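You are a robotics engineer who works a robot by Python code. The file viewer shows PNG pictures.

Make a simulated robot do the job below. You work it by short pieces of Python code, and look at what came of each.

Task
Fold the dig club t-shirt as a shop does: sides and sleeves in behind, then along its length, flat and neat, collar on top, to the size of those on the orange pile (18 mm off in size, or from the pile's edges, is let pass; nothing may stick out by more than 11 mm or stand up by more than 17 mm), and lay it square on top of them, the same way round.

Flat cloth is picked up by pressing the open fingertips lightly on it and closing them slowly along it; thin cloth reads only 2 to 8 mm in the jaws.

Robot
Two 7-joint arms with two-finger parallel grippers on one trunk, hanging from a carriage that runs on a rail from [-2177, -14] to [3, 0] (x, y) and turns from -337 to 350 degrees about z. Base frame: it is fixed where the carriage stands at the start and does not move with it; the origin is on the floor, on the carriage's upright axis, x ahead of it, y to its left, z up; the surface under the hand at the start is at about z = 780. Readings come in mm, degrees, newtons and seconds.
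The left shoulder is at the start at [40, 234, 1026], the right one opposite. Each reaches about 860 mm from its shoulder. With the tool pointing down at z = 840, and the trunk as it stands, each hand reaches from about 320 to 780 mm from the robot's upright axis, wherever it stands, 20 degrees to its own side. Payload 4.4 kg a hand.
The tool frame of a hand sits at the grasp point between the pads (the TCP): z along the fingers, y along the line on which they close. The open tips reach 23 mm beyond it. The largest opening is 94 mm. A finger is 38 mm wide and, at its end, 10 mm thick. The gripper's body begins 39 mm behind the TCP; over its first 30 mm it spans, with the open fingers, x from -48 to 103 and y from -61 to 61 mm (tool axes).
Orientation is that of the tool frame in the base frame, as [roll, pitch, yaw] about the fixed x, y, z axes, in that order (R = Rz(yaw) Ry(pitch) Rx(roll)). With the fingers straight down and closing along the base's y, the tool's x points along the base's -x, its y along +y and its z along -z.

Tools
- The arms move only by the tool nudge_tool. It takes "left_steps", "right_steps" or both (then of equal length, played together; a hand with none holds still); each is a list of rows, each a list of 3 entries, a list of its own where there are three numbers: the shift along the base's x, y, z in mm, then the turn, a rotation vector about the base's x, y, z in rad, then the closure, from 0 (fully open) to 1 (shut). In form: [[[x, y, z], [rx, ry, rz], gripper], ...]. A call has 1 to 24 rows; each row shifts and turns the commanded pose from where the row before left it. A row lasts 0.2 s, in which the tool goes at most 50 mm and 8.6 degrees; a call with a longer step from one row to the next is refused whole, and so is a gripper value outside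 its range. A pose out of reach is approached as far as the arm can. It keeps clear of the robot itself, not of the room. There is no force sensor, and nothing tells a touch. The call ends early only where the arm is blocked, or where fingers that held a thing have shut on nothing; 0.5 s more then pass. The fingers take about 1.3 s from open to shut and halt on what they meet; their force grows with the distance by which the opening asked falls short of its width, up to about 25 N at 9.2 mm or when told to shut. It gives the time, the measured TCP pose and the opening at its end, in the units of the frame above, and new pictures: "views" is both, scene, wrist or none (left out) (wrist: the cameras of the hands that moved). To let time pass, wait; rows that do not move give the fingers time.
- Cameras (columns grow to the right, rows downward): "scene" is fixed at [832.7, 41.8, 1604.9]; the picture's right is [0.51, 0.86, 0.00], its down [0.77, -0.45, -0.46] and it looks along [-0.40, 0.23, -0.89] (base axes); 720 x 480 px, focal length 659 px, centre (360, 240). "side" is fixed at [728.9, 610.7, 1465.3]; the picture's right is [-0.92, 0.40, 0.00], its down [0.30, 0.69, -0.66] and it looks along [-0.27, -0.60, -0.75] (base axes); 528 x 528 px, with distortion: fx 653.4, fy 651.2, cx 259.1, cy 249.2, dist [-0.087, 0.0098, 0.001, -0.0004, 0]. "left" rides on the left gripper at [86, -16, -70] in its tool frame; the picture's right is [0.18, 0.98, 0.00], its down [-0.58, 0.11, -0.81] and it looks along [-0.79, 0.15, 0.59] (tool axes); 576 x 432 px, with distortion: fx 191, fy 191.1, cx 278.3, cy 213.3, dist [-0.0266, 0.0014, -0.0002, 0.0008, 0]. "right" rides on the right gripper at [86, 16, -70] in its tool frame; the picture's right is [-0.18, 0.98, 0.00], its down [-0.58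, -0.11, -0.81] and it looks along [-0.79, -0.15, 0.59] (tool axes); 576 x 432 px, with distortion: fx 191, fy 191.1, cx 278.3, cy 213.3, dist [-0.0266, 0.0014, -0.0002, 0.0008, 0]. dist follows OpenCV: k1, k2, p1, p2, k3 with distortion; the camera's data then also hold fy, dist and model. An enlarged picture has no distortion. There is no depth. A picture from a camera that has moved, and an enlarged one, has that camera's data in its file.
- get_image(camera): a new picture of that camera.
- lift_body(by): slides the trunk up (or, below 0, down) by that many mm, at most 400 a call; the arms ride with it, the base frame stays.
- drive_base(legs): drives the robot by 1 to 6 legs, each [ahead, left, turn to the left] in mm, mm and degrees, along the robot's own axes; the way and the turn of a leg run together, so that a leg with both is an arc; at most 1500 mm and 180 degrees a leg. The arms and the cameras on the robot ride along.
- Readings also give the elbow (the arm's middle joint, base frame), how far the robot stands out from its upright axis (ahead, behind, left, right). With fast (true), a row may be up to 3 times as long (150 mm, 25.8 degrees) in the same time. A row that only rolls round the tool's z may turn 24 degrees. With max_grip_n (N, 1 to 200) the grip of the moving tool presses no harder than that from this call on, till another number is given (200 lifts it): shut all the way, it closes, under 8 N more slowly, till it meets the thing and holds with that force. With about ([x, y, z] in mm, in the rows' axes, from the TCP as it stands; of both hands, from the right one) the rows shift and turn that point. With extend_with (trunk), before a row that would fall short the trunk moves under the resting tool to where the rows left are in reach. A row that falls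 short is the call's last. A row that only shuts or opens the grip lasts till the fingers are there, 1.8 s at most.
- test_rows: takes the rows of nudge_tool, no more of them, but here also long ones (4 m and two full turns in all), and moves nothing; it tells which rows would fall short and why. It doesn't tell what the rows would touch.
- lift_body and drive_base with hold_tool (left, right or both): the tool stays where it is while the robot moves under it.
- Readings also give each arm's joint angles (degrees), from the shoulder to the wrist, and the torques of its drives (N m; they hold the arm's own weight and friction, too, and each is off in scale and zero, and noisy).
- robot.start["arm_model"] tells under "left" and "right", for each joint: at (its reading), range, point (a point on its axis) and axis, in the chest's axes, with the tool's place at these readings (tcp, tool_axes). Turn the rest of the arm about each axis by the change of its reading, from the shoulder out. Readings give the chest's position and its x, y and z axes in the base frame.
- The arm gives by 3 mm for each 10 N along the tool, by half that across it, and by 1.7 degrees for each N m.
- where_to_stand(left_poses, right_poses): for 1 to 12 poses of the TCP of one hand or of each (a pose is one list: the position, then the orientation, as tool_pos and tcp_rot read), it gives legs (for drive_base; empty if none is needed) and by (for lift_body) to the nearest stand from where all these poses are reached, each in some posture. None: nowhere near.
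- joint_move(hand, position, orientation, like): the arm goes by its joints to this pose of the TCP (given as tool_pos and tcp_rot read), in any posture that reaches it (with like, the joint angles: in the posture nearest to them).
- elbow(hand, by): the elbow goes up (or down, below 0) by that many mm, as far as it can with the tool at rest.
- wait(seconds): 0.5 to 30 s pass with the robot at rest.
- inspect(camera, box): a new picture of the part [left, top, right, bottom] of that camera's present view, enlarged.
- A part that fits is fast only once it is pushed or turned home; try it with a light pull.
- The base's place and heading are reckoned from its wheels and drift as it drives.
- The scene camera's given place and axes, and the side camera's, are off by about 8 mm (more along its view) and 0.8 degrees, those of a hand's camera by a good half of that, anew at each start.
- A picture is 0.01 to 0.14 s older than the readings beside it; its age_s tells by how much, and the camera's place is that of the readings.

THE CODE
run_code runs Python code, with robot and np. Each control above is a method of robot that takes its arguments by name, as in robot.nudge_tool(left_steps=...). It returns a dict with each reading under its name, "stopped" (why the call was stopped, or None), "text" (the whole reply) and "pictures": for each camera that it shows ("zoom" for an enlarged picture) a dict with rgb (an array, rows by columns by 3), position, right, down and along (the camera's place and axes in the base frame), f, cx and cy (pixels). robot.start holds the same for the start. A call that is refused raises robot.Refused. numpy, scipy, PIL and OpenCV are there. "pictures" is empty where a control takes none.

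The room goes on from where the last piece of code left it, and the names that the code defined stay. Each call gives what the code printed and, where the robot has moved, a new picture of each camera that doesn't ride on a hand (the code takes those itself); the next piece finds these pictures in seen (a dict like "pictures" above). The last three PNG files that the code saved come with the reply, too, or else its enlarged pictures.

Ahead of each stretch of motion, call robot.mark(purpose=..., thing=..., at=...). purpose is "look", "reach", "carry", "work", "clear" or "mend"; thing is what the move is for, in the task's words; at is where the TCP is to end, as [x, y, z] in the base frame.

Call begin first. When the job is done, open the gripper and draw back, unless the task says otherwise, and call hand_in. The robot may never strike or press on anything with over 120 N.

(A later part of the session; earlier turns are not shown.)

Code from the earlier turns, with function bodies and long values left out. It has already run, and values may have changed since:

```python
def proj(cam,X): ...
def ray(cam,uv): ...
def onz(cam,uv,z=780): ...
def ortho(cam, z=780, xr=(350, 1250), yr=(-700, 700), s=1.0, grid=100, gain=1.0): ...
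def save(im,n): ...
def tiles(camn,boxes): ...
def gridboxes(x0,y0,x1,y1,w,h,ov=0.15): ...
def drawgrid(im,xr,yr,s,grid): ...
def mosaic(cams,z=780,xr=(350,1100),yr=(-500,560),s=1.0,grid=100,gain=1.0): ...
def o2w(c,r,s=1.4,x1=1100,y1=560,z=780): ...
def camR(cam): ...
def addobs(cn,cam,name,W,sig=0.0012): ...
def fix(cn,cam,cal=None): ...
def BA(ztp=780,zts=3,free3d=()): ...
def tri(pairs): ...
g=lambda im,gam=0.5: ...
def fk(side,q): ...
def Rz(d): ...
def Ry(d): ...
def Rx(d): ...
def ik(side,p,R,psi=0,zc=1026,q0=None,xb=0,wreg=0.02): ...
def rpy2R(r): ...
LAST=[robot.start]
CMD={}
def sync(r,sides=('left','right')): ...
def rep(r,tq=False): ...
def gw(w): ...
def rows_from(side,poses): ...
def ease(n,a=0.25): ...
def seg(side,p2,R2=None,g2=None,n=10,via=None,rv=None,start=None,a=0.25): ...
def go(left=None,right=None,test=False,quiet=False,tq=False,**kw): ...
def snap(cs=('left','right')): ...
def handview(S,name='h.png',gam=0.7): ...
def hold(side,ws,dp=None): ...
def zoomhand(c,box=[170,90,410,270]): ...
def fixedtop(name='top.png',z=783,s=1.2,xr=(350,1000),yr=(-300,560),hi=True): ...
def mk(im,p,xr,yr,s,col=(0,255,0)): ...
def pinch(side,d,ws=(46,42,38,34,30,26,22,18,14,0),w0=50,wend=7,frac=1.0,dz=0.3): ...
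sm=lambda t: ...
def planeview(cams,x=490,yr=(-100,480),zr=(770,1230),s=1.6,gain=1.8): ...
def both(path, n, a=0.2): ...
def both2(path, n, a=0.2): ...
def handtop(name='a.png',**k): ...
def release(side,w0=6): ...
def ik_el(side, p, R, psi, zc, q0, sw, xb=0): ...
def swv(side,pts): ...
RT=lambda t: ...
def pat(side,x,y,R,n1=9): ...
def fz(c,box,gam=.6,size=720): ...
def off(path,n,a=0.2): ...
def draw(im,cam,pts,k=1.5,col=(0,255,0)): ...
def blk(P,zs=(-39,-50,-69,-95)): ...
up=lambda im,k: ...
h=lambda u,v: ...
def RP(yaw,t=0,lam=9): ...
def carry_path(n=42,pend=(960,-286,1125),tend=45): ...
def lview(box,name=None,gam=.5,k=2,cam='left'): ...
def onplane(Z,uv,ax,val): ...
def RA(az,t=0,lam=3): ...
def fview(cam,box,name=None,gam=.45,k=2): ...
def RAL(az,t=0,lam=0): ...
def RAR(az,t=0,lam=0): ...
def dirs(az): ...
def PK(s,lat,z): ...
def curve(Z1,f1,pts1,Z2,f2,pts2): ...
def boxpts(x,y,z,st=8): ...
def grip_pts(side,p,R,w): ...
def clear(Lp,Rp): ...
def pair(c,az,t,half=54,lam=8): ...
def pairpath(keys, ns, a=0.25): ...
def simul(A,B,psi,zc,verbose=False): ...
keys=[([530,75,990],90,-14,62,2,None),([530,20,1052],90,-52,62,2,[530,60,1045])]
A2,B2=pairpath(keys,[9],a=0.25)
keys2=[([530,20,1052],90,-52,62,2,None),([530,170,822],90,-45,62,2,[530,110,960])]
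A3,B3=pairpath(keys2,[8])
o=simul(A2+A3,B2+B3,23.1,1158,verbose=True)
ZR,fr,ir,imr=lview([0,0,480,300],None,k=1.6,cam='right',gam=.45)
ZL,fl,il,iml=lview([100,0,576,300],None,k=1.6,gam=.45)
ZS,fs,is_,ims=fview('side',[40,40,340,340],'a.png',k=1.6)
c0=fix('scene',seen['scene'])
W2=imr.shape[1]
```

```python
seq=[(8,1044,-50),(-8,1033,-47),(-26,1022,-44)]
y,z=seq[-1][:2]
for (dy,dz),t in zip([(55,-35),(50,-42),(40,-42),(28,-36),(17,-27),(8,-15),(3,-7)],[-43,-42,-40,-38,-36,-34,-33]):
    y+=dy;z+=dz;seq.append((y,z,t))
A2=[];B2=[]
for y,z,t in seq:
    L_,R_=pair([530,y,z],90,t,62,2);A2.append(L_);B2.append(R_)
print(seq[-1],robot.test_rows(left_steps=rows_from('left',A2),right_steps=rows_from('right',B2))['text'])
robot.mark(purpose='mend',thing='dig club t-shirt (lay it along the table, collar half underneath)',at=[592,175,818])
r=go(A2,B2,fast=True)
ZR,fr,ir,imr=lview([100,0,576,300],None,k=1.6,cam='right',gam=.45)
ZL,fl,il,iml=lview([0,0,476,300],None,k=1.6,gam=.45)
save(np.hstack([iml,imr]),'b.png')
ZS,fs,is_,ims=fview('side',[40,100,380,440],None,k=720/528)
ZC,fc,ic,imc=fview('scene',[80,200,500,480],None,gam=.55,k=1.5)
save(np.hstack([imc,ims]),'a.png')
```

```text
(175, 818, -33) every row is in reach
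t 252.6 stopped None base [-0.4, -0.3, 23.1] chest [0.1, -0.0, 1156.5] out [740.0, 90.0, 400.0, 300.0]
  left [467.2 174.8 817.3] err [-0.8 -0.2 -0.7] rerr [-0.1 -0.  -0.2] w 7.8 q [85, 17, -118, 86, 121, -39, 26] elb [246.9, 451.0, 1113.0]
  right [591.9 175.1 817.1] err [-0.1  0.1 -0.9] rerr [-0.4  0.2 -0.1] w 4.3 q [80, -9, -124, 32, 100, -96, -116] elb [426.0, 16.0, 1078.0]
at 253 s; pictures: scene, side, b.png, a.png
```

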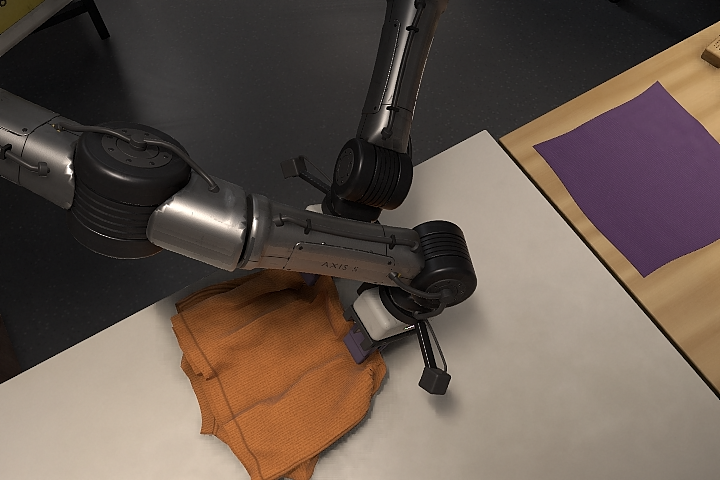

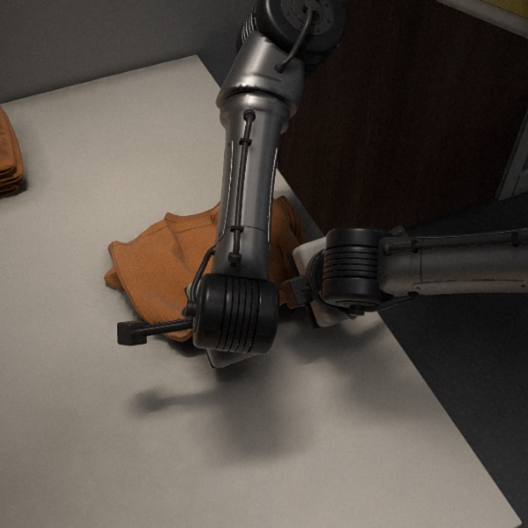

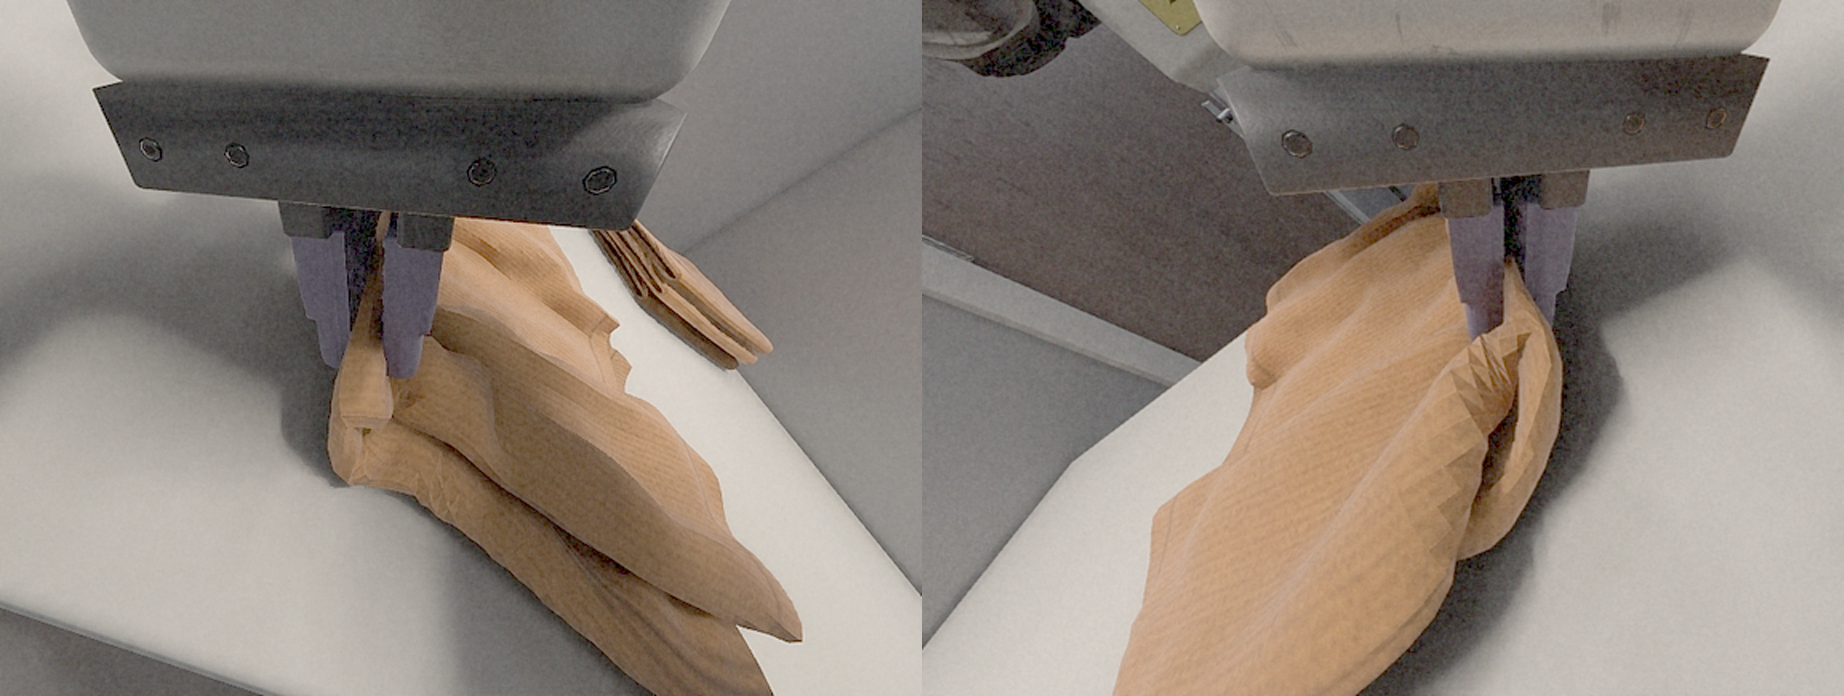

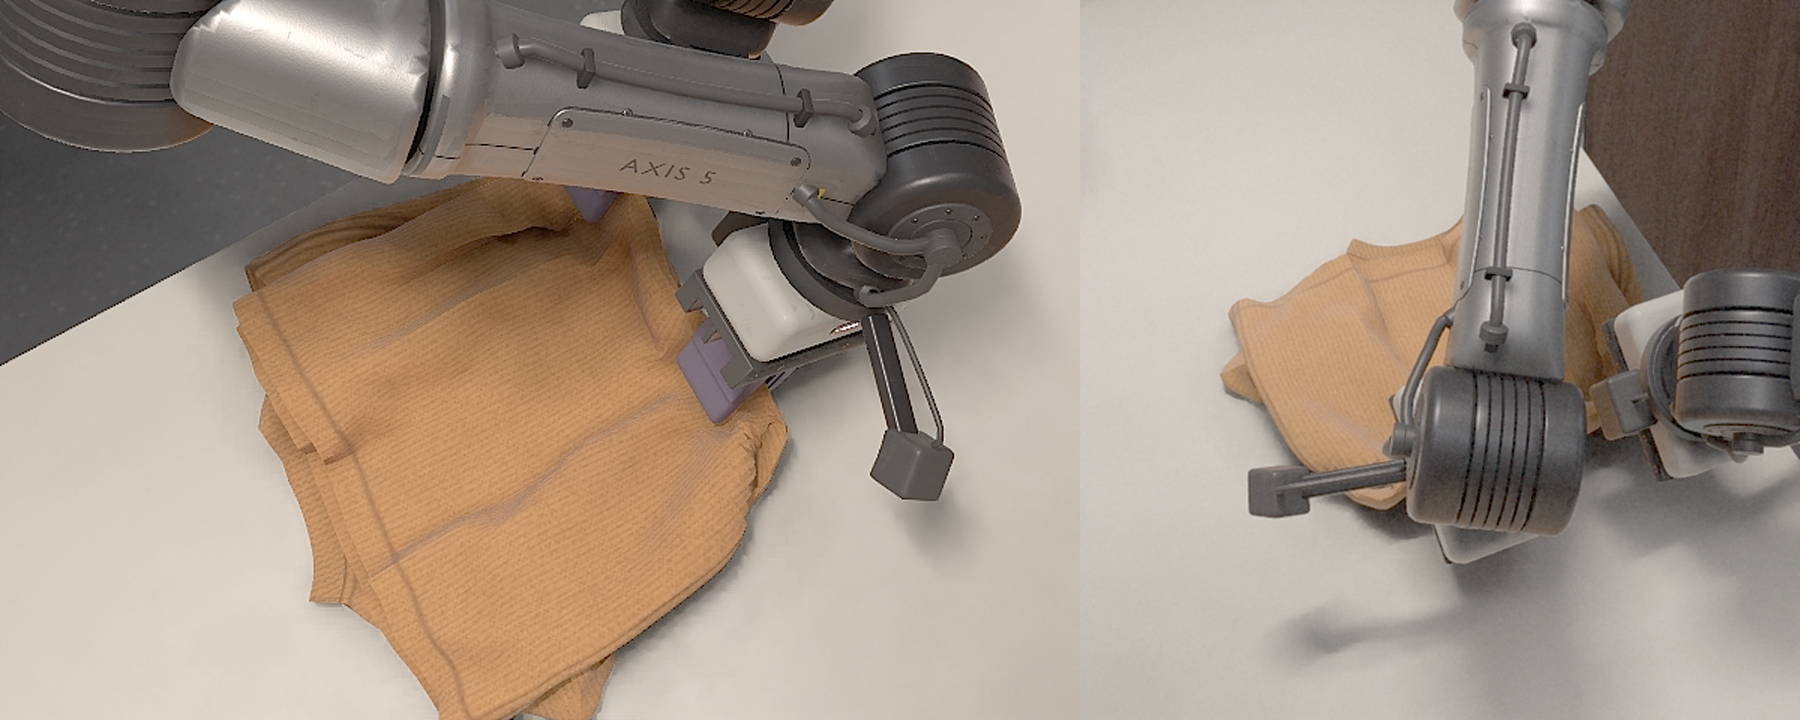

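```python
def rel2(side,dp,R2,w=34,w2=50,n=7,via=None):
    p,R=CMD[side]; upv=R[:,1]*np.sign(R[2,1]); out=[]
    for ww,k in ((18,0.1),(26,.45),(w,.85),(w,1.)): out.append((p+upv*k*(w-8)/2,R,gw(ww)))
    p1=out[-1][0]
    return out+seg(side,p1+np.array(dp,float),R2,g2=gw(w2),n=n,start=out[-1],via=p1+(np.array(via,float) if via is not None else -R[:,2]*38))
A=rel2('left',[0,10,85],RAL(90,-10,2)); B=rel2('right',[10,10,85],RAR(90,-10,-2))
print(robot.test_rows(left_steps=rows_from('left',A),right_steps=rows_from('right',B))['text'])
robot.mark(purpose='clear',thing='dig club t-shirt',at=B[-1][0].round().tolist())
r=go(A,B)
fixedtop('top.png',z=795,s=1.8,xr=(380,820),yr=(-160,300))
ZR,fr,ir,imr=lview([200,0,576,280],None,k=1.6,cam='right',gam=.45)
ZL,fl,il,iml=lview([0,0,376,280],None,k=1.6,gam=.45)
save(np.hstack([iml,imr]),'b.png')
```

```text
every row is in reach
t 255.3 stopped None base [-0.4, -0.4, 23.1] chest [-0.1, 0.2, 1157.0] out [730.0, 90.0, 330.0, 350.0]
  left [467.4 174.8 908.7] err [-0.6  0.7 -1.4] rerr [-0.1 -0.3 -0.1] w 49.0 q [107, 8, -128, 94, 114, -46, 48] elb [269.0, 399.0, 1246.0]
  right [601.7 174.3 909.4] err [-0.3  0.2 -0.7] rerr [-0.2  0.2  0.2] w 50.2 q [93, 10, -114, 62, 104, -82, -107] elb [486.0, -85.0, 1167.0]
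at 255 s; pictures: scene, side, top.png, b.png
```

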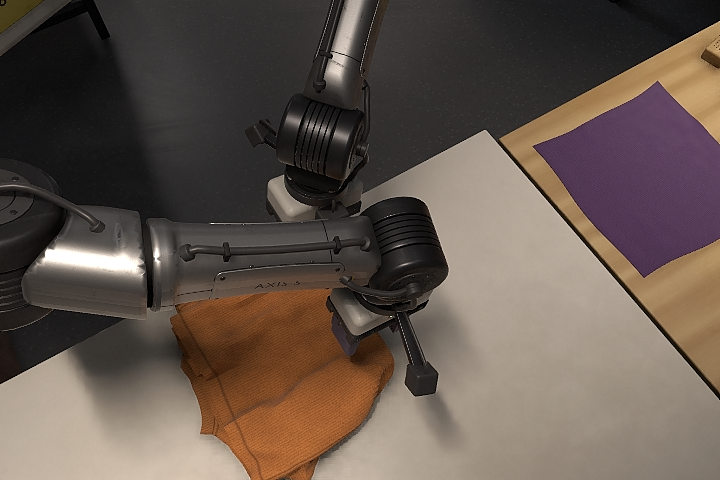

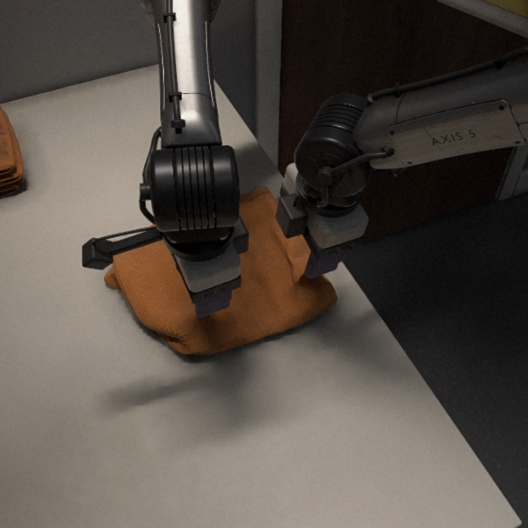

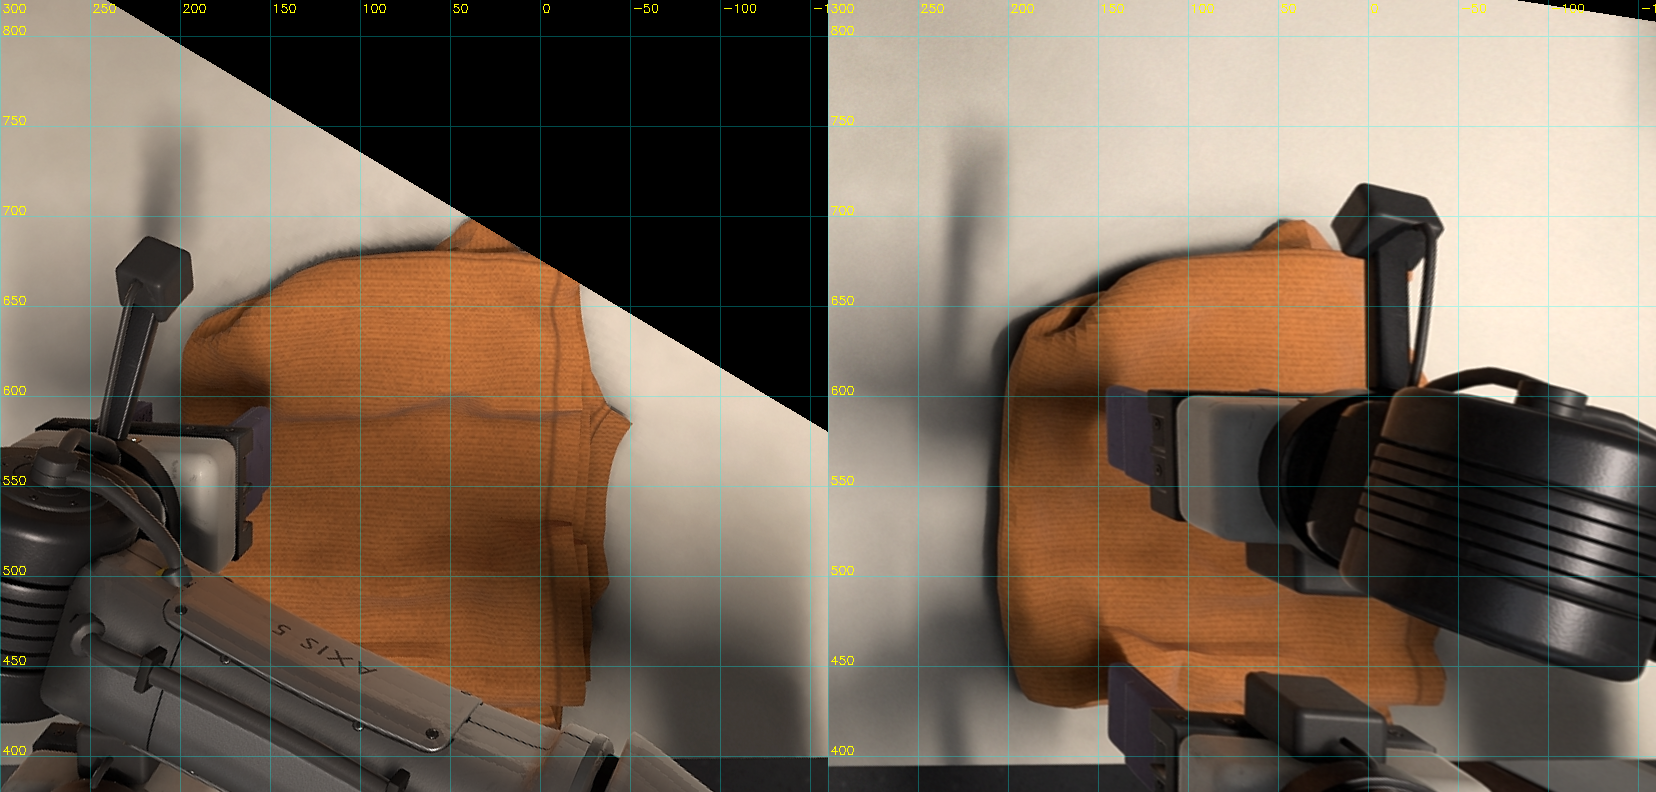

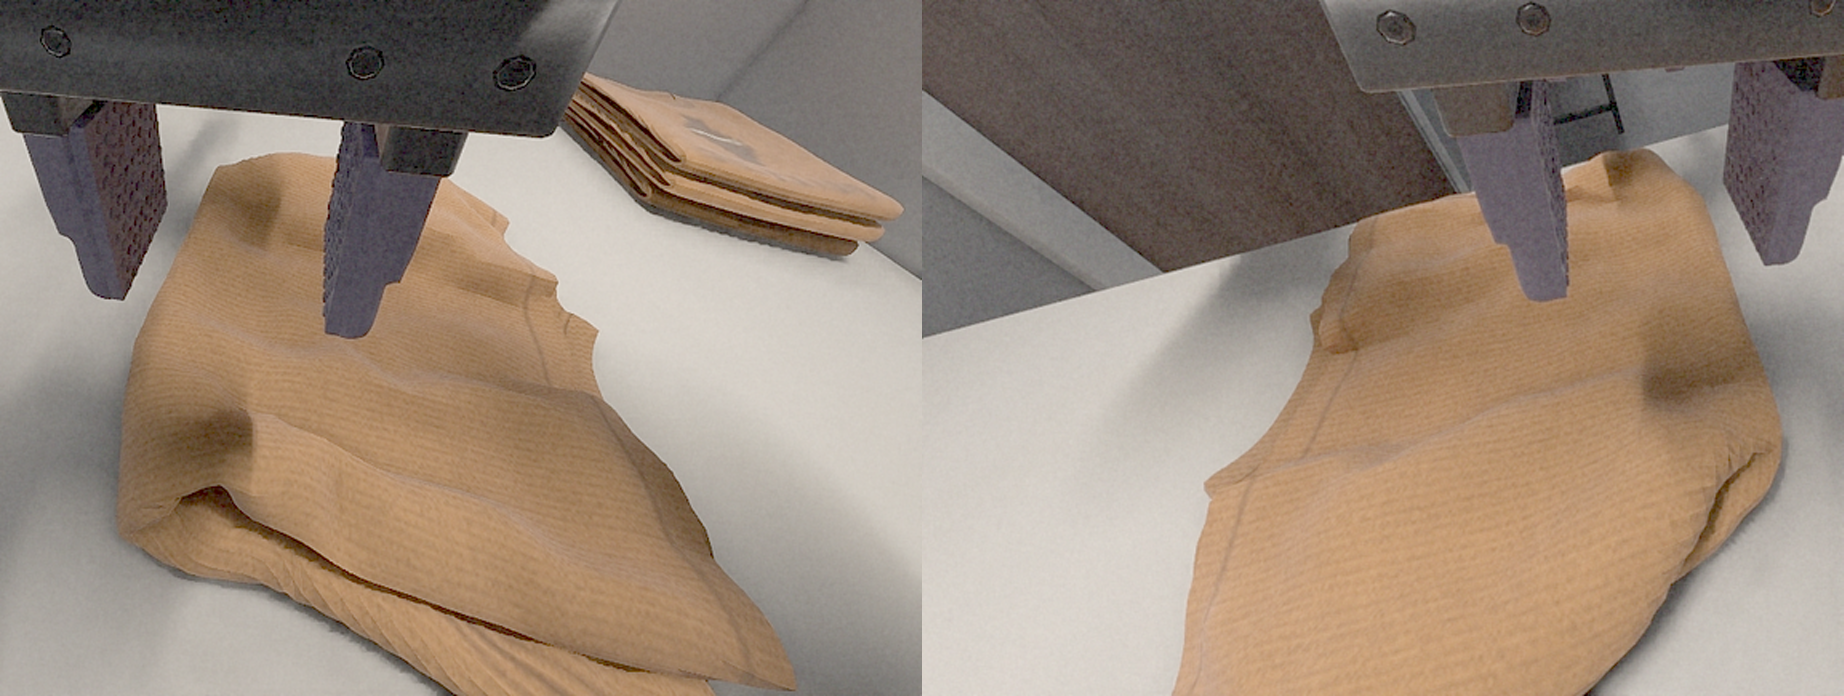

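```python
def lin2(keysL,keysR,n):
    return seg('left',*keysL,n=n),seg('right',*keysR,n=n)
A=seg('left',[452,-62,862],RAL(90,38,0),n=10,via=[460,-10,915])+[ (np.array([452,-20,822.]),RAL(90,42,0),.5)]
B=seg('right',[645,-62,858],RAR(90,38,0),n=10,via=[630,-10,915])+[ (np.array([645,-15,815.]),RAR(90,42,0),.5)]
for psi in (23.1,14,6):
    print(psi); simul(A[-3:],B[-3:],psi,1157,verbose=False)
    o=simul(A,B,psi,1157,verbose=False); print(o[:,0].round(),o[:,1].round(),o[:,2].round())
simul(A,B,12,1157,verbose=True);
```

```text
23.1
[ 0.  0.  0.  0.  0.  0.  9. 32. 48. 54. 35.] [0. 0. 0. 0. 0. 0. 0. 0. 0. 0. 0.] [-108. -152. -206. -254. -295. -329. -357. -377. -389. -393. -357.]
14
[ 0.  0.  0.  0.  0.  0.  0.  0.  8. 15.  0.] [0. 0. 0. 0. 0. 0. 0. 0. 0. 0. 0.] [ -91. -139. -194. -242. -284. -318. -346. -367. -379. -383. -345.]
6
[0. 0. 0. 0. 0. 0. 0. 0. 0. 0. 0.] [0. 0. 0. 0. 0. 0. 0. 0. 0. 0. 0.] [ -67. -125. -185. -234. -274. -306. -331. -349. -359. -362. -320.]
0 [467. 159. 910.] [ 112   16 -135  104  109  -42   59] 0.0 [ 313.  389. 1275.] | [604. 159. 910.] [  91   -5 -112   48  104  -82 -117] 0.0 [ 438.  -86. 1151.]
1 [466. 127. 910.] [ 113    9 -135  102  109  -44   65] 0.0 [ 327.  348. 1283.] | [609. 127. 910.] [  92    3 -111   58  103  -77 -115] 0.0 [ 454. -135. 1158.]
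2 [464.  88. 909.] [ 113    1 -134   99  110  -48   69] 0.0 [ 338.  296. 1286.] | [615.  88. 909.] [  92   12 -110   67  102  -72 -115] 0.0 [ 462. -191. 1160.]
3 [462.  54. 906.] [ 113   -6 -134   95  112  -53   72] 0.0 [ 344.  247. 1283.] | [621.  54. 905.] [  91   19 -108   73  102  -67 -117] 0.0 [ 463. -239. 1155.]
4 [460.  23. 901.] [ 112  -13 -133   90  114  -59   74] 0.0 [ 346.  203. 1274.] | [627.  23. 900.] [  90   26 -107   77  102  -62 -120] 0.0 [ 459. -280. 1147.]
5 [458.  -4. 894.] [ 111  -20 -134   84  116  -65   74] 0.0 [ 344.  162. 1260.] | [632.  -4. 892.] [  87   31 -105   79  103  -58 -125] 0.0 [ 451. -315. 1134.]
6 [456. -27. 885.] [ 103  -21 -128   78  108  -78   77] 0.0 [ 352.  154. 1215.] | [636. -27. 883.] [  84   35 -102   80  106  -54 -131] 0.0 [ 441. -343. 1119.]
7 [454. -46. 875.] [  91  -21 -117   70   93  -95   78] 0.0 [ 356.  151. 1147.] | [641. -46. 872.] [  81   39  -99   79  109  -51 -138] 0.0 [ 431. -364. 1101.]
8 [453. -57. 866.] [  77  -21 -104   65   74 -112   75] 0.0 [ 346.  147. 1075.] | [644. -57. 863.] [  77   41  -96   78  113  -49 -144] 0.0 [ 423. -375. 1086.]
9 [452. -62. 862.] [  76  -21 -103   65   71 -113   75] 6.5 [ 344.  146. 1066.] | [645. -62. 858.] [  75   41  -94   78  114  -48 -147] 0.0 [ 419. -380. 1079.]
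10 [452. -20. 822.] [  73  -19 -108   64   69 -113   74] 0.0 [ 341.  161. 1047.] | [645. -15. 815.] [  70   35  -92   71  116  -44 -151] 0.0 [ 425. -341. 1043.]
at 255 s; pictures: none, as the robot has not moved
```

```python
robot.mark(purpose='reach',thing='dig club t-shirt (hem corners, to open the length fold)',at=[650,-35,862])
r=robot.drive_base(legs=[[0,0,-17]],hold_tool='both'); rep(r); sync(r)
A=seg('left',[450,-48,868],RAL(90,32,0),g2=gw(44),n=12,via=[460,10,915])
B=seg('right',[650,-35,862],RAR(90,22,0),g2=gw(50),n=12,via=[630,10,915])
o=simul(A,B,r['robot x, y, heading'][2],1157); print(o[:,0].round(),o[:,1].round(),o[:,2].round())
go(A,B,test=True)
```

```text
t 258.4 stopped None base [-1.1, -4.4, 5.9] chest [-0.1, 0.2, 1157.0] out [740.0, 90.0, 450.0, 310.0]
  left [468.1 174.3 908.9] err [ 0.1  0.2 -1.2] rerr [-0.1 -0.  -0.2] w 49.0 q [114, 25, -139, 109, 107, -39, 61] elb [325.0, 412.0, 1278.0]
  right [601.9 174.4 909. ] err [-0.1  0.3 -1.1] rerr [ 0.   0.2 -0.1] w 50.2 q [86, -23, -111, 21, 102, -88, -130] elb [377.0, -23.0, 1120.0]
[0. 0. 0. 0. 0. 0. 0. 0. 0. 0. 0. 0.] [0. 0. 0. 0. 0. 0. 0. 0. 0. 0. 0. 0.] [ -51.  -91. -137. -175. -208. -236. -259. -279. -295. -307. -314. -316.]
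max step [(np.float64(29.6), np.float64(4.3)), (np.float64(29.7), np.float64(3.2))]
every row is in reach
at 258 s; pictures: scene, side
```

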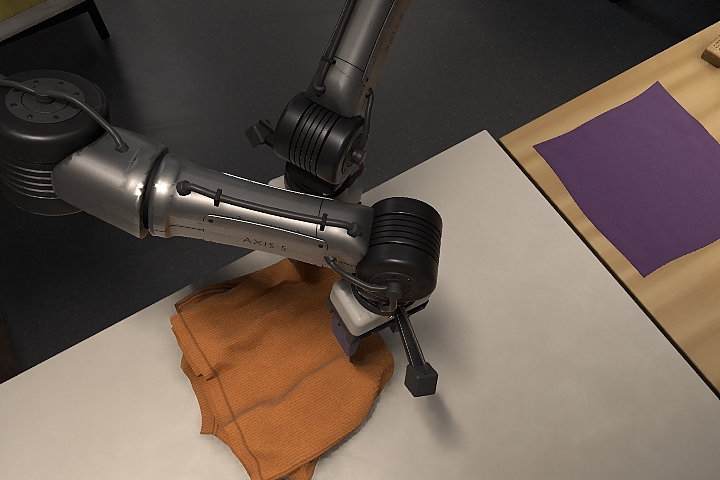

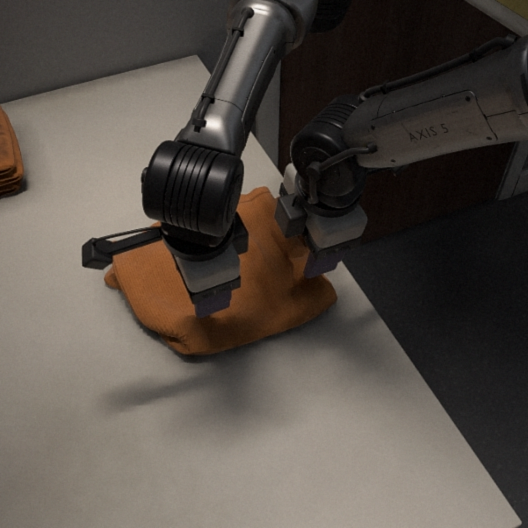

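```python
r=go(A,B)
ZR,fr,ir,imr=lview([130,0,450,240],'b.png',k=2.2,cam='right',gam=.45)
ZL,fl,il,iml=lview([130,0,450,240],'a.png',k=2.2,gam=.45)
ZS,fs,is_,ims=fview('side',[80,130,340,390],'c.png')
```

```text
t 261.5 stopped None base [-1.1, -4.4, 5.9] chest [0.2, 0.1, 1155.4] out [750.0, 90.0, 310.0, 440.0]
  left [450.  -48.3 868.4] err [ 0.  -0.3  0.4] rerr [ 0.1 -0.1 -0.2] w 43.0 q [94, -16, -121, 76, 98, -92, 83] elb [379.0, 143.0, 1163.0]
  right [650.2 -35.5 862.1] err [ 0.2 -0.5  0.1] rerr [-0.1 -0.2 -0. ] w 50.2 q [82, 24, -101, 68, 105, -58, -136] elb [426.0, -317.0, 1101.1]
at 262 s; pictures: scene, side, b.png, a.png, c.png
```

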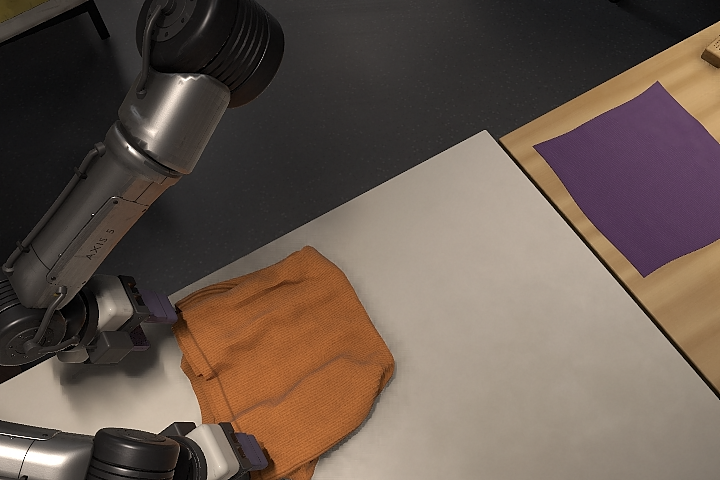

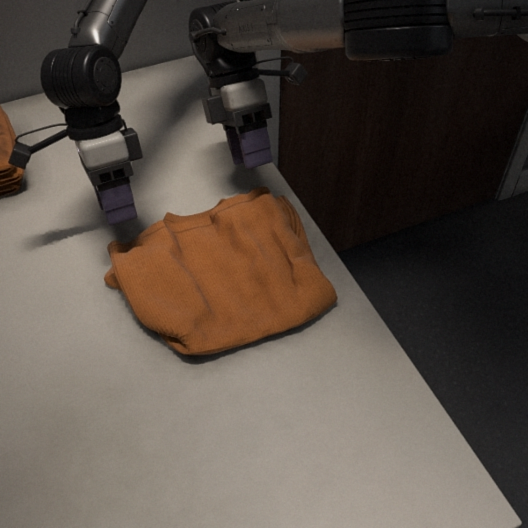

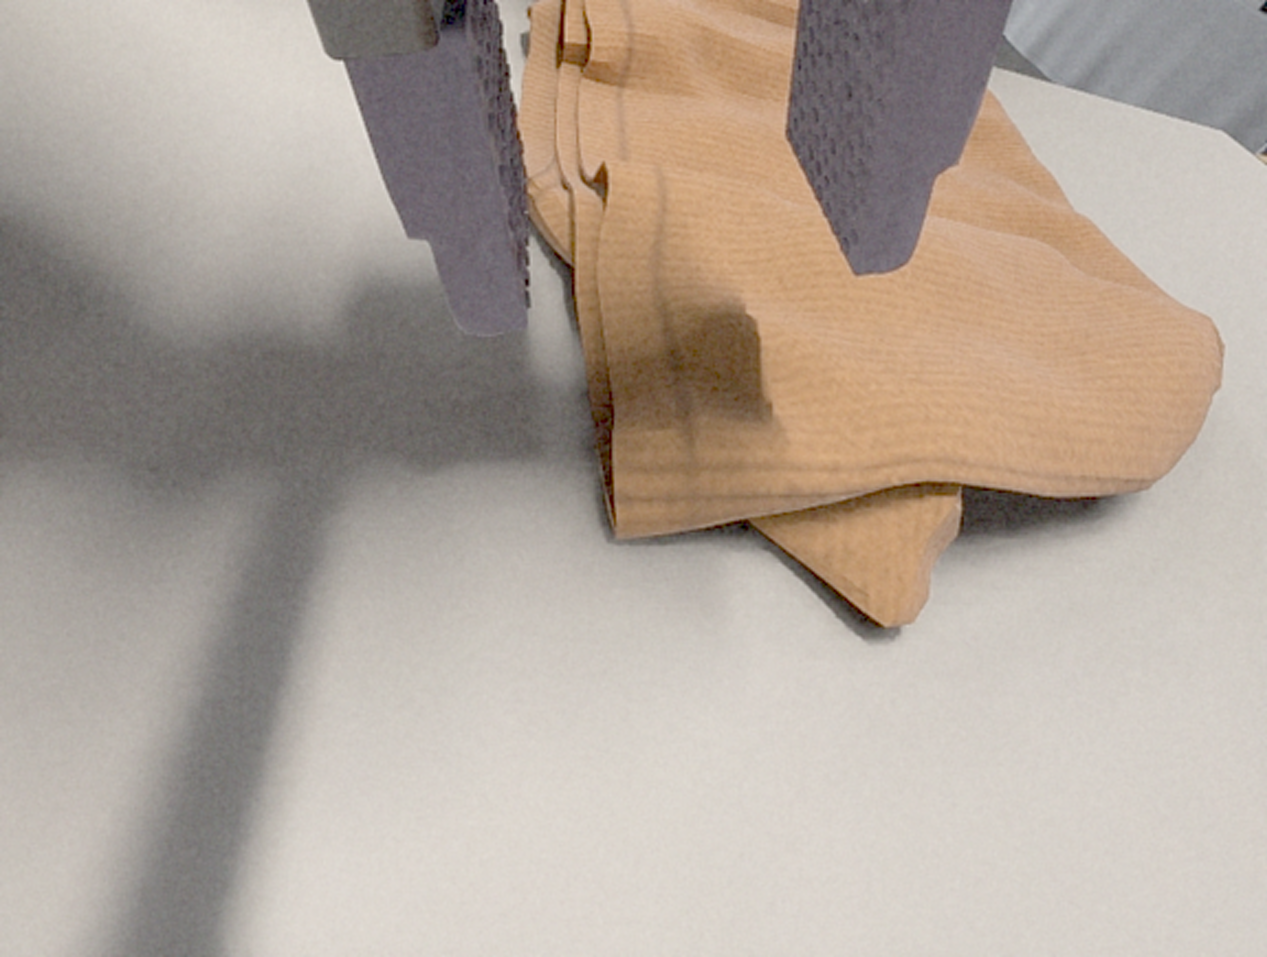

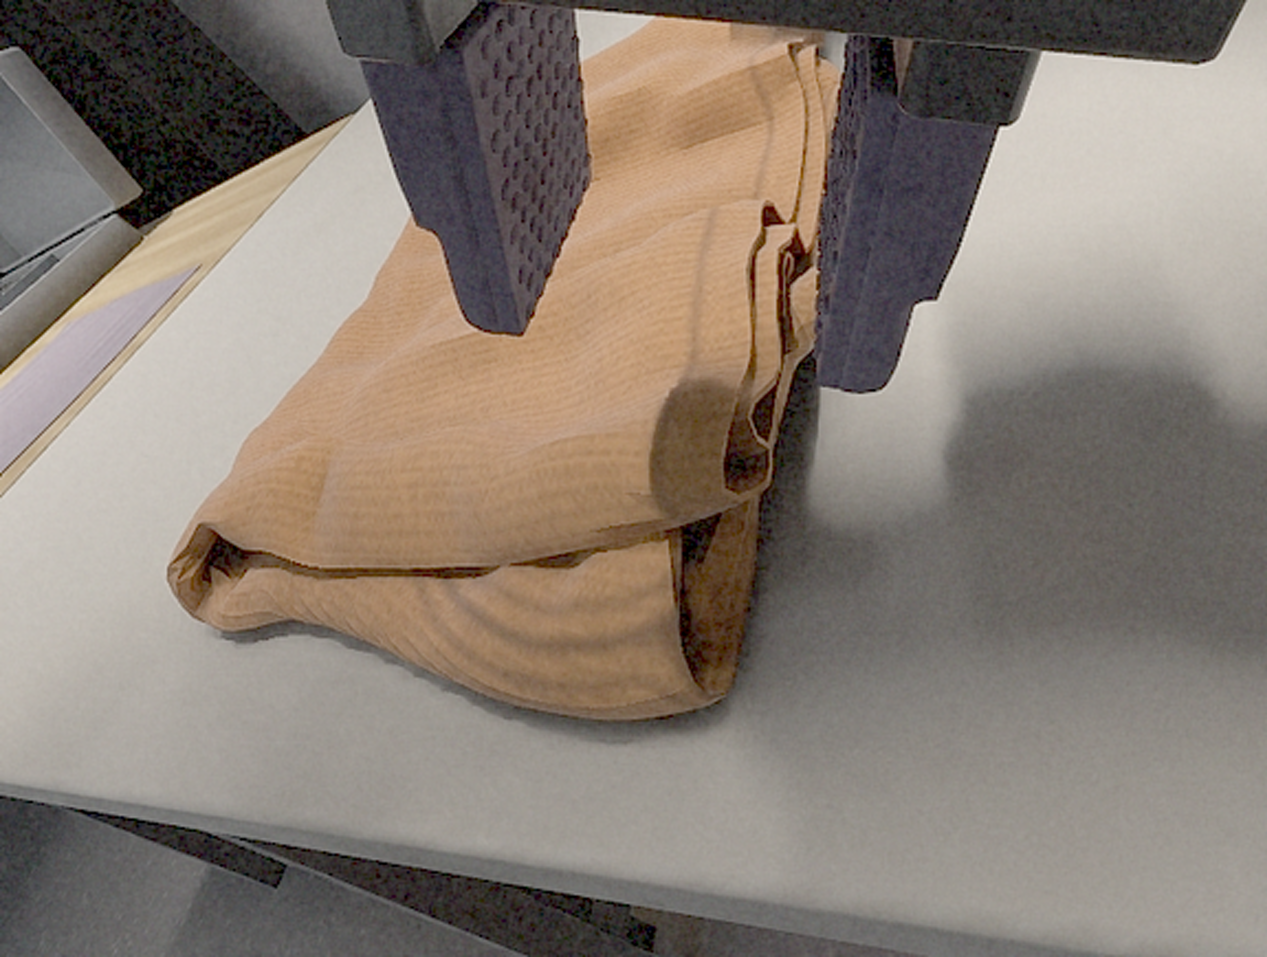

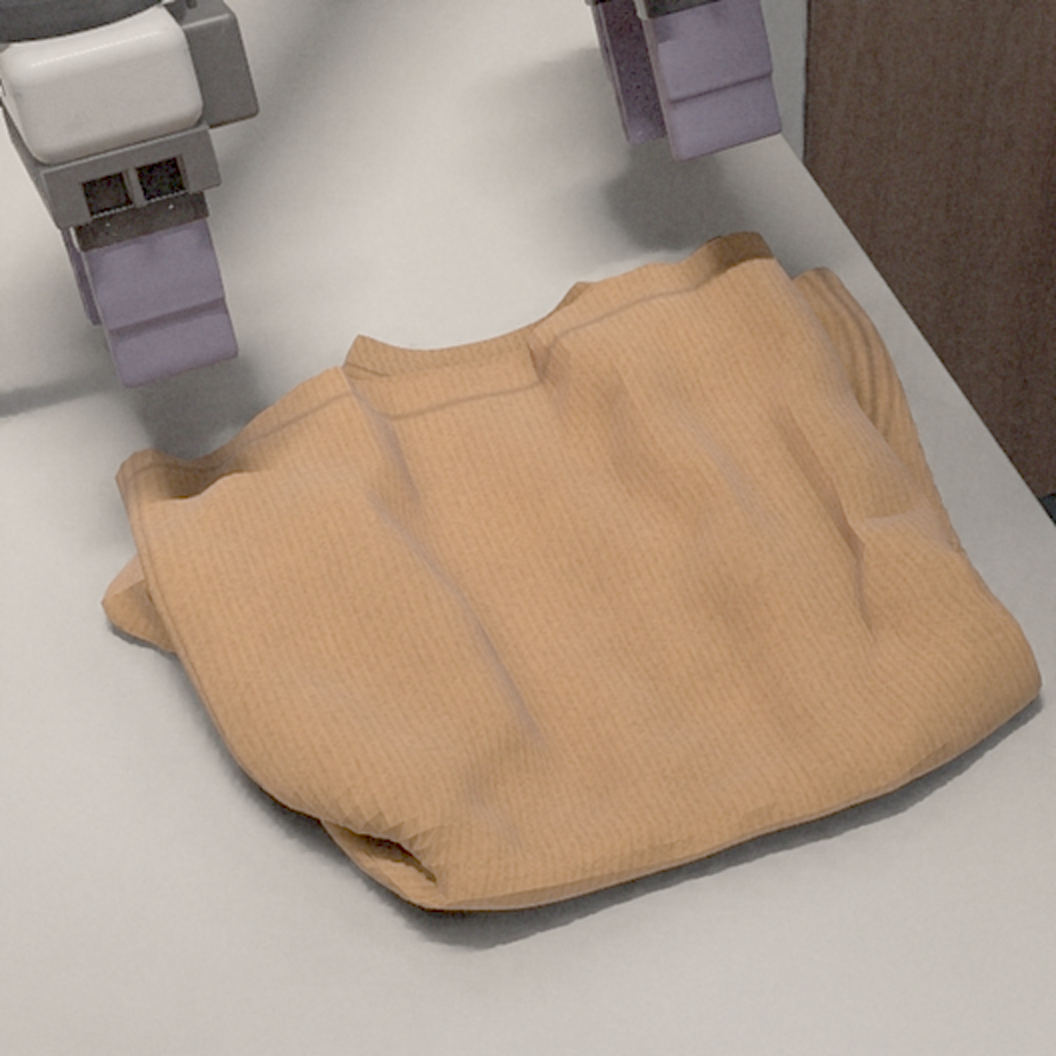

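```python
print('hem near corner',tri([(ZL,fl(728,470)),(ZS,fs(752,234))]),tri([(ZL,fl(770,480)),(ZS,fs(752,234))]))
print('near shoulder',tri([(ZL,fl(722,697)),(ZS,fs(825,270))]))
print('hem pleat',tri([(ZL,fl(765,203)),(ZS,fs(532,328)),(ZR,fr(588,62))]))
print('hem far corner',tri([(ZR,fr(617,538)),(ZS,fs(122,468))]))
print('far tip',tri([(ZR,fr(890,625)),(ZS,fs(104,605))]))
print('hem crease',tri([(ZR,fr(605,165)),(ZS,fs(342,368))]))
curve(ZL,fl,[(728,440),(738,400),(750,360),(750,300),(752,260)],ZS,fs,[(752,234),(720,238),(685,262),(650,264),(600,284),(575,296),(532,328)])
for uv in [(672,535),(750,505),(770,440),(785,370),(812,345)]: print(uv,[np.ravel(onz(ZL,fl(*uv),z)).round().tolist() for z in (783,795,805,812)])
for uv in [(610,480),(598,400),(580,320),(750,522),(575,265)]: print(uv,[np.ravel(onz(ZR,fr(*uv),z)).round().tolist() for z in (782,790)])
```

```text
hem near corner (array([437.978352  , -23.52044775, 810.95035517]), [0.0, 0.0]) (array([436.78203129, -29.20954074, 806.02948171]), [1.3, 1.3])
near shoulder (array([410.8602765 , -14.94813977, 789.92469362]), [1.0, 1.0])
hem pleat (array([526.3391365 , -18.00993278, 799.03313845]), [1.9, 3.0, 3.0])
hem far corner (array([677.277521  , -23.53273797, 788.86617374]), [1.7, 1.7])
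far tip (array([696.23909709,  31.03511721, 787.76993005]), [0.7, 0.7])
hem crease (array([594.8079593 , -22.45306509, 806.82031252]), [0.1, 0.1])
(728, 440) [738. 236.] [443. -23. 812.] [0.1, 0.1]
(738, 400) [718. 240.] [451. -25. 812.] [0.1, 0.1]
(750, 360) [685. 262.] [465. -23. 807.] [0.1, 0.1]
(750, 300) [650. 264.] [478. -24. 811.] [0.0, 0.0]
(752, 260) [618. 277.] [491. -22. 811.] [0.0, 0.0]
(672, 535) [[442.0, 8.0, 783.0], [435.0, -1.0, 795.0], [430.0, -9.0, 805.0], [427.0, -14.0, 812.0]]
(750, 505) [[447.0, -12.0, 783.0], [440.0, -19.0, 795.0], [434.0, -25.0, 805.0], [430.0, -30.0, 812.0]]
(770, 440) [[461.0, -15.0, 783.0], [453.0, -22.0, 795.0], [447.0, -28.0, 805.0], [442.0, -33.0, 812.0]]
(785, 370) [[480.0, -18.0, 783.0], [470.0, -25.0, 795.0], [462.0, -31.0, 805.0], [457.0, -35.0, 812.0]]
(812, 345) [[486.0, -25.0, 783.0], [476.0, -31.0, 795.0], [467.0, -37.0, 805.0], [461.0, -40.0, 812.0]]
(610, 480) [[665.0, -21.0, 782.0], [669.0, -24.0, 790.0]]
(598, 400) [[647.0, -21.0, 782.0], [652.0, -25.0, 790.0]]
(580, 320) [[626.0, -24.0, 782.0], [632.0, -27.0, 790.0]]
(750, 522) [[673.0, 9.0, 782.0], [677.0, 5.0, 790.0]]
(575, 265) [[608.0, -24.0, 782.0], [615.0, -27.0, 790.0]]
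at 262 s; pictures: none, as the robot has not moved
```

```python
RLh=RAL(90,45,0)
A=seg('left',[458,-40,827],RLh,g2=gw(40),n=6)
A+=seg('left',[458,-14,826.5],RLh,n=5,start=A[-1])
B=seg('right',[669.5,-23.5,818],RAR(110,0,0),g2=gw(44),n=7)
B+=seg('right',[669.5,-23.5,803.3],n=4,start=B[-1])
o=simul(A,B,5.9,1156,verbose=True)
go(A,B,test=True)
```

```text
0 [451. -47. 864.] [  93  -17 -122   75   98  -92   83] 0.0 [ 379.  140. 1160.] | [651. -34. 859.] [  82   23 -101   66  105  -59 -138] 0.0 [ 427. -310. 1101.]
1 [452. -46. 856.] [  92  -18 -124   73   98  -94   82] 0.0 [ 376.  131. 1152.] | [655. -32. 851.] [  82   20 -103   63  103  -61 -141] 0.0 [ 430. -294. 1101.]
2 [454. -44. 848.] [  91  -20 -125   70   98  -95   81] 0.0 [ 373.  123. 1144.] | [658. -30. 844.] [  82   18 -104   60  102  -63 -144] 0.0 [ 432. -279. 1100.]
3 [456. -42. 839.] [  89  -21 -127   68   97  -97   80] 0.0 [ 371.  115. 1134.] | [661. -28. 836.] [  82   16 -106   57  101  -65 -147] 0.0 [ 434. -262. 1099.]
4 [457. -41. 831.] [  86  -21 -125   65   93 -101   80] 0.0 [ 368.  115. 1114.] | [665. -26. 829.] [  82   13 -107   54  100  -67 -150] 0.0 [ 435. -246. 1097.]
5 [458. -40. 827.] [  84  -21 -124   64   91 -103   79] 0.0 [ 367.  114. 1104.] | [668. -24. 821.] [  82   10 -109   51   98  -68 -153] 0.0 [ 434. -229. 1094.]
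6 [458. -37. 827.] [  84  -20 -124   64   91 -103   79] 0.0 [ 368.  118. 1105.] | [670. -24. 818.] [  82    9 -109   49   98  -69 -154] 0.0 [ 434. -221. 1092.]
7 [458. -30. 827.] [  85  -20 -124   66   91 -103   80] 0.0 [ 370.  124. 1107.] | [670. -24. 815.] [  81    9 -109   49   98  -69 -154] 0.0 [ 434. -220. 1090.]
8 [458. -24. 827.] [  85  -19 -124   67   91 -103   80] 0.0 [ 373.  129. 1108.] | [670. -24. 811.] [  81    9 -109   48   97  -69 -155] 0.0 [ 433. -218. 1087.]
9 [458. -17. 827.] [  85  -18 -124   68   91 -102   80] 0.0 [ 374.  135. 1110.] | [670. -24. 806.] [  81    8 -110   47   97  -68 -155] 0.0 [ 433. -217. 1084.]
10 [458. -14. 826.] [  85  -17 -124   69   91 -102   81] 0.0 [ 375.  138. 1111.] | [670. -24. 803.] [  80    8 -110   47   97  -68 -155] 0.0 [ 432. -216. 1083.]
max step [(np.float64(8.6), np.float64(2.6)), (np.float64(8.4), np.float64(5.0))]
every row is in reach
at 262 s; pictures: scene, side
```

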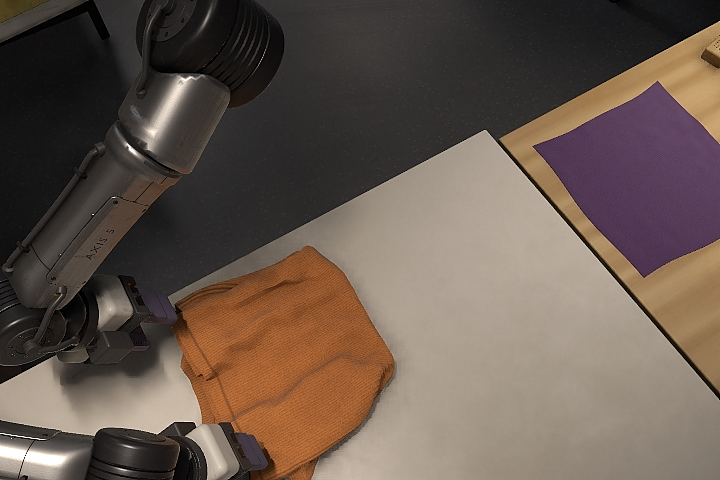

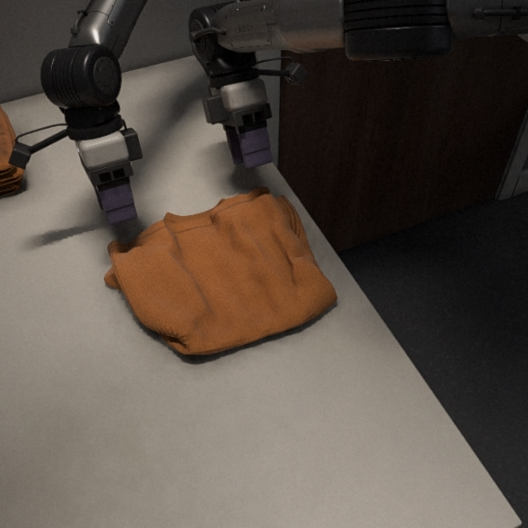

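```python
import inspect as _i
fixedtop('top.png',z=790,s=1.4,xr=(380,900),yr=(-150,450))
lview([0,0,576,432],'l.png',k=1,cam='left')
lview([0,0,576,432],'r.png',k=1,cam='right')
print(LAST[0]['text'])
```

```text
t: 261.5
left_tool_pos: [450.0, -48.3, 868.4]
left_tcp_rot: [147.9, 0.1, 179.8]
left_gripper_width: 43.0
left_joint angles: [93.9, -16.5, -121.3, 76.0, 98.4, -91.6, 82.9]
left_joint torques: [21.53, 0.35, 6.21, -1.92, 0.0, -0.34, -0.08]
left_elbow: [379.0, 143.0, 1163.0]
right_tool_pos: [650.2, -35.5, 862.1]
right_tcp_rot: [-158.1, -0.2, 0.0]
right_gripper_width: 50.2
right_joint angles: [82.2, 24.3, -100.9, 67.7, 104.8, -57.9, -136.3]
right_joint torques: [25.28, 0.91, 7.93, -0.18, 0.02, 0.38, -0.25]
right_elbow: [426.0, -317.0, 1101.1]
left joints allow a turn about the tool's z of: [250.0, -90.0]
right joints allow a turn about the tool's z of: [330.0, -30.0]
trunk travel left (down, up): [-294.0, 476.0]
robot x, y, heading: [-1.1, -4.4, 5.9]
stands out: [750.0, 90.0, 310.0, 440.0]
chest position: [0.2, 0.1, 1155.4]
chest axes: [[0.9944, 0.1056, 0.0002], [-0.1056, 0.9944, 0.0], [-0.0002, 0.0, 1.0]]
at 262 s; pictures: top.png, l.png, r.png
```

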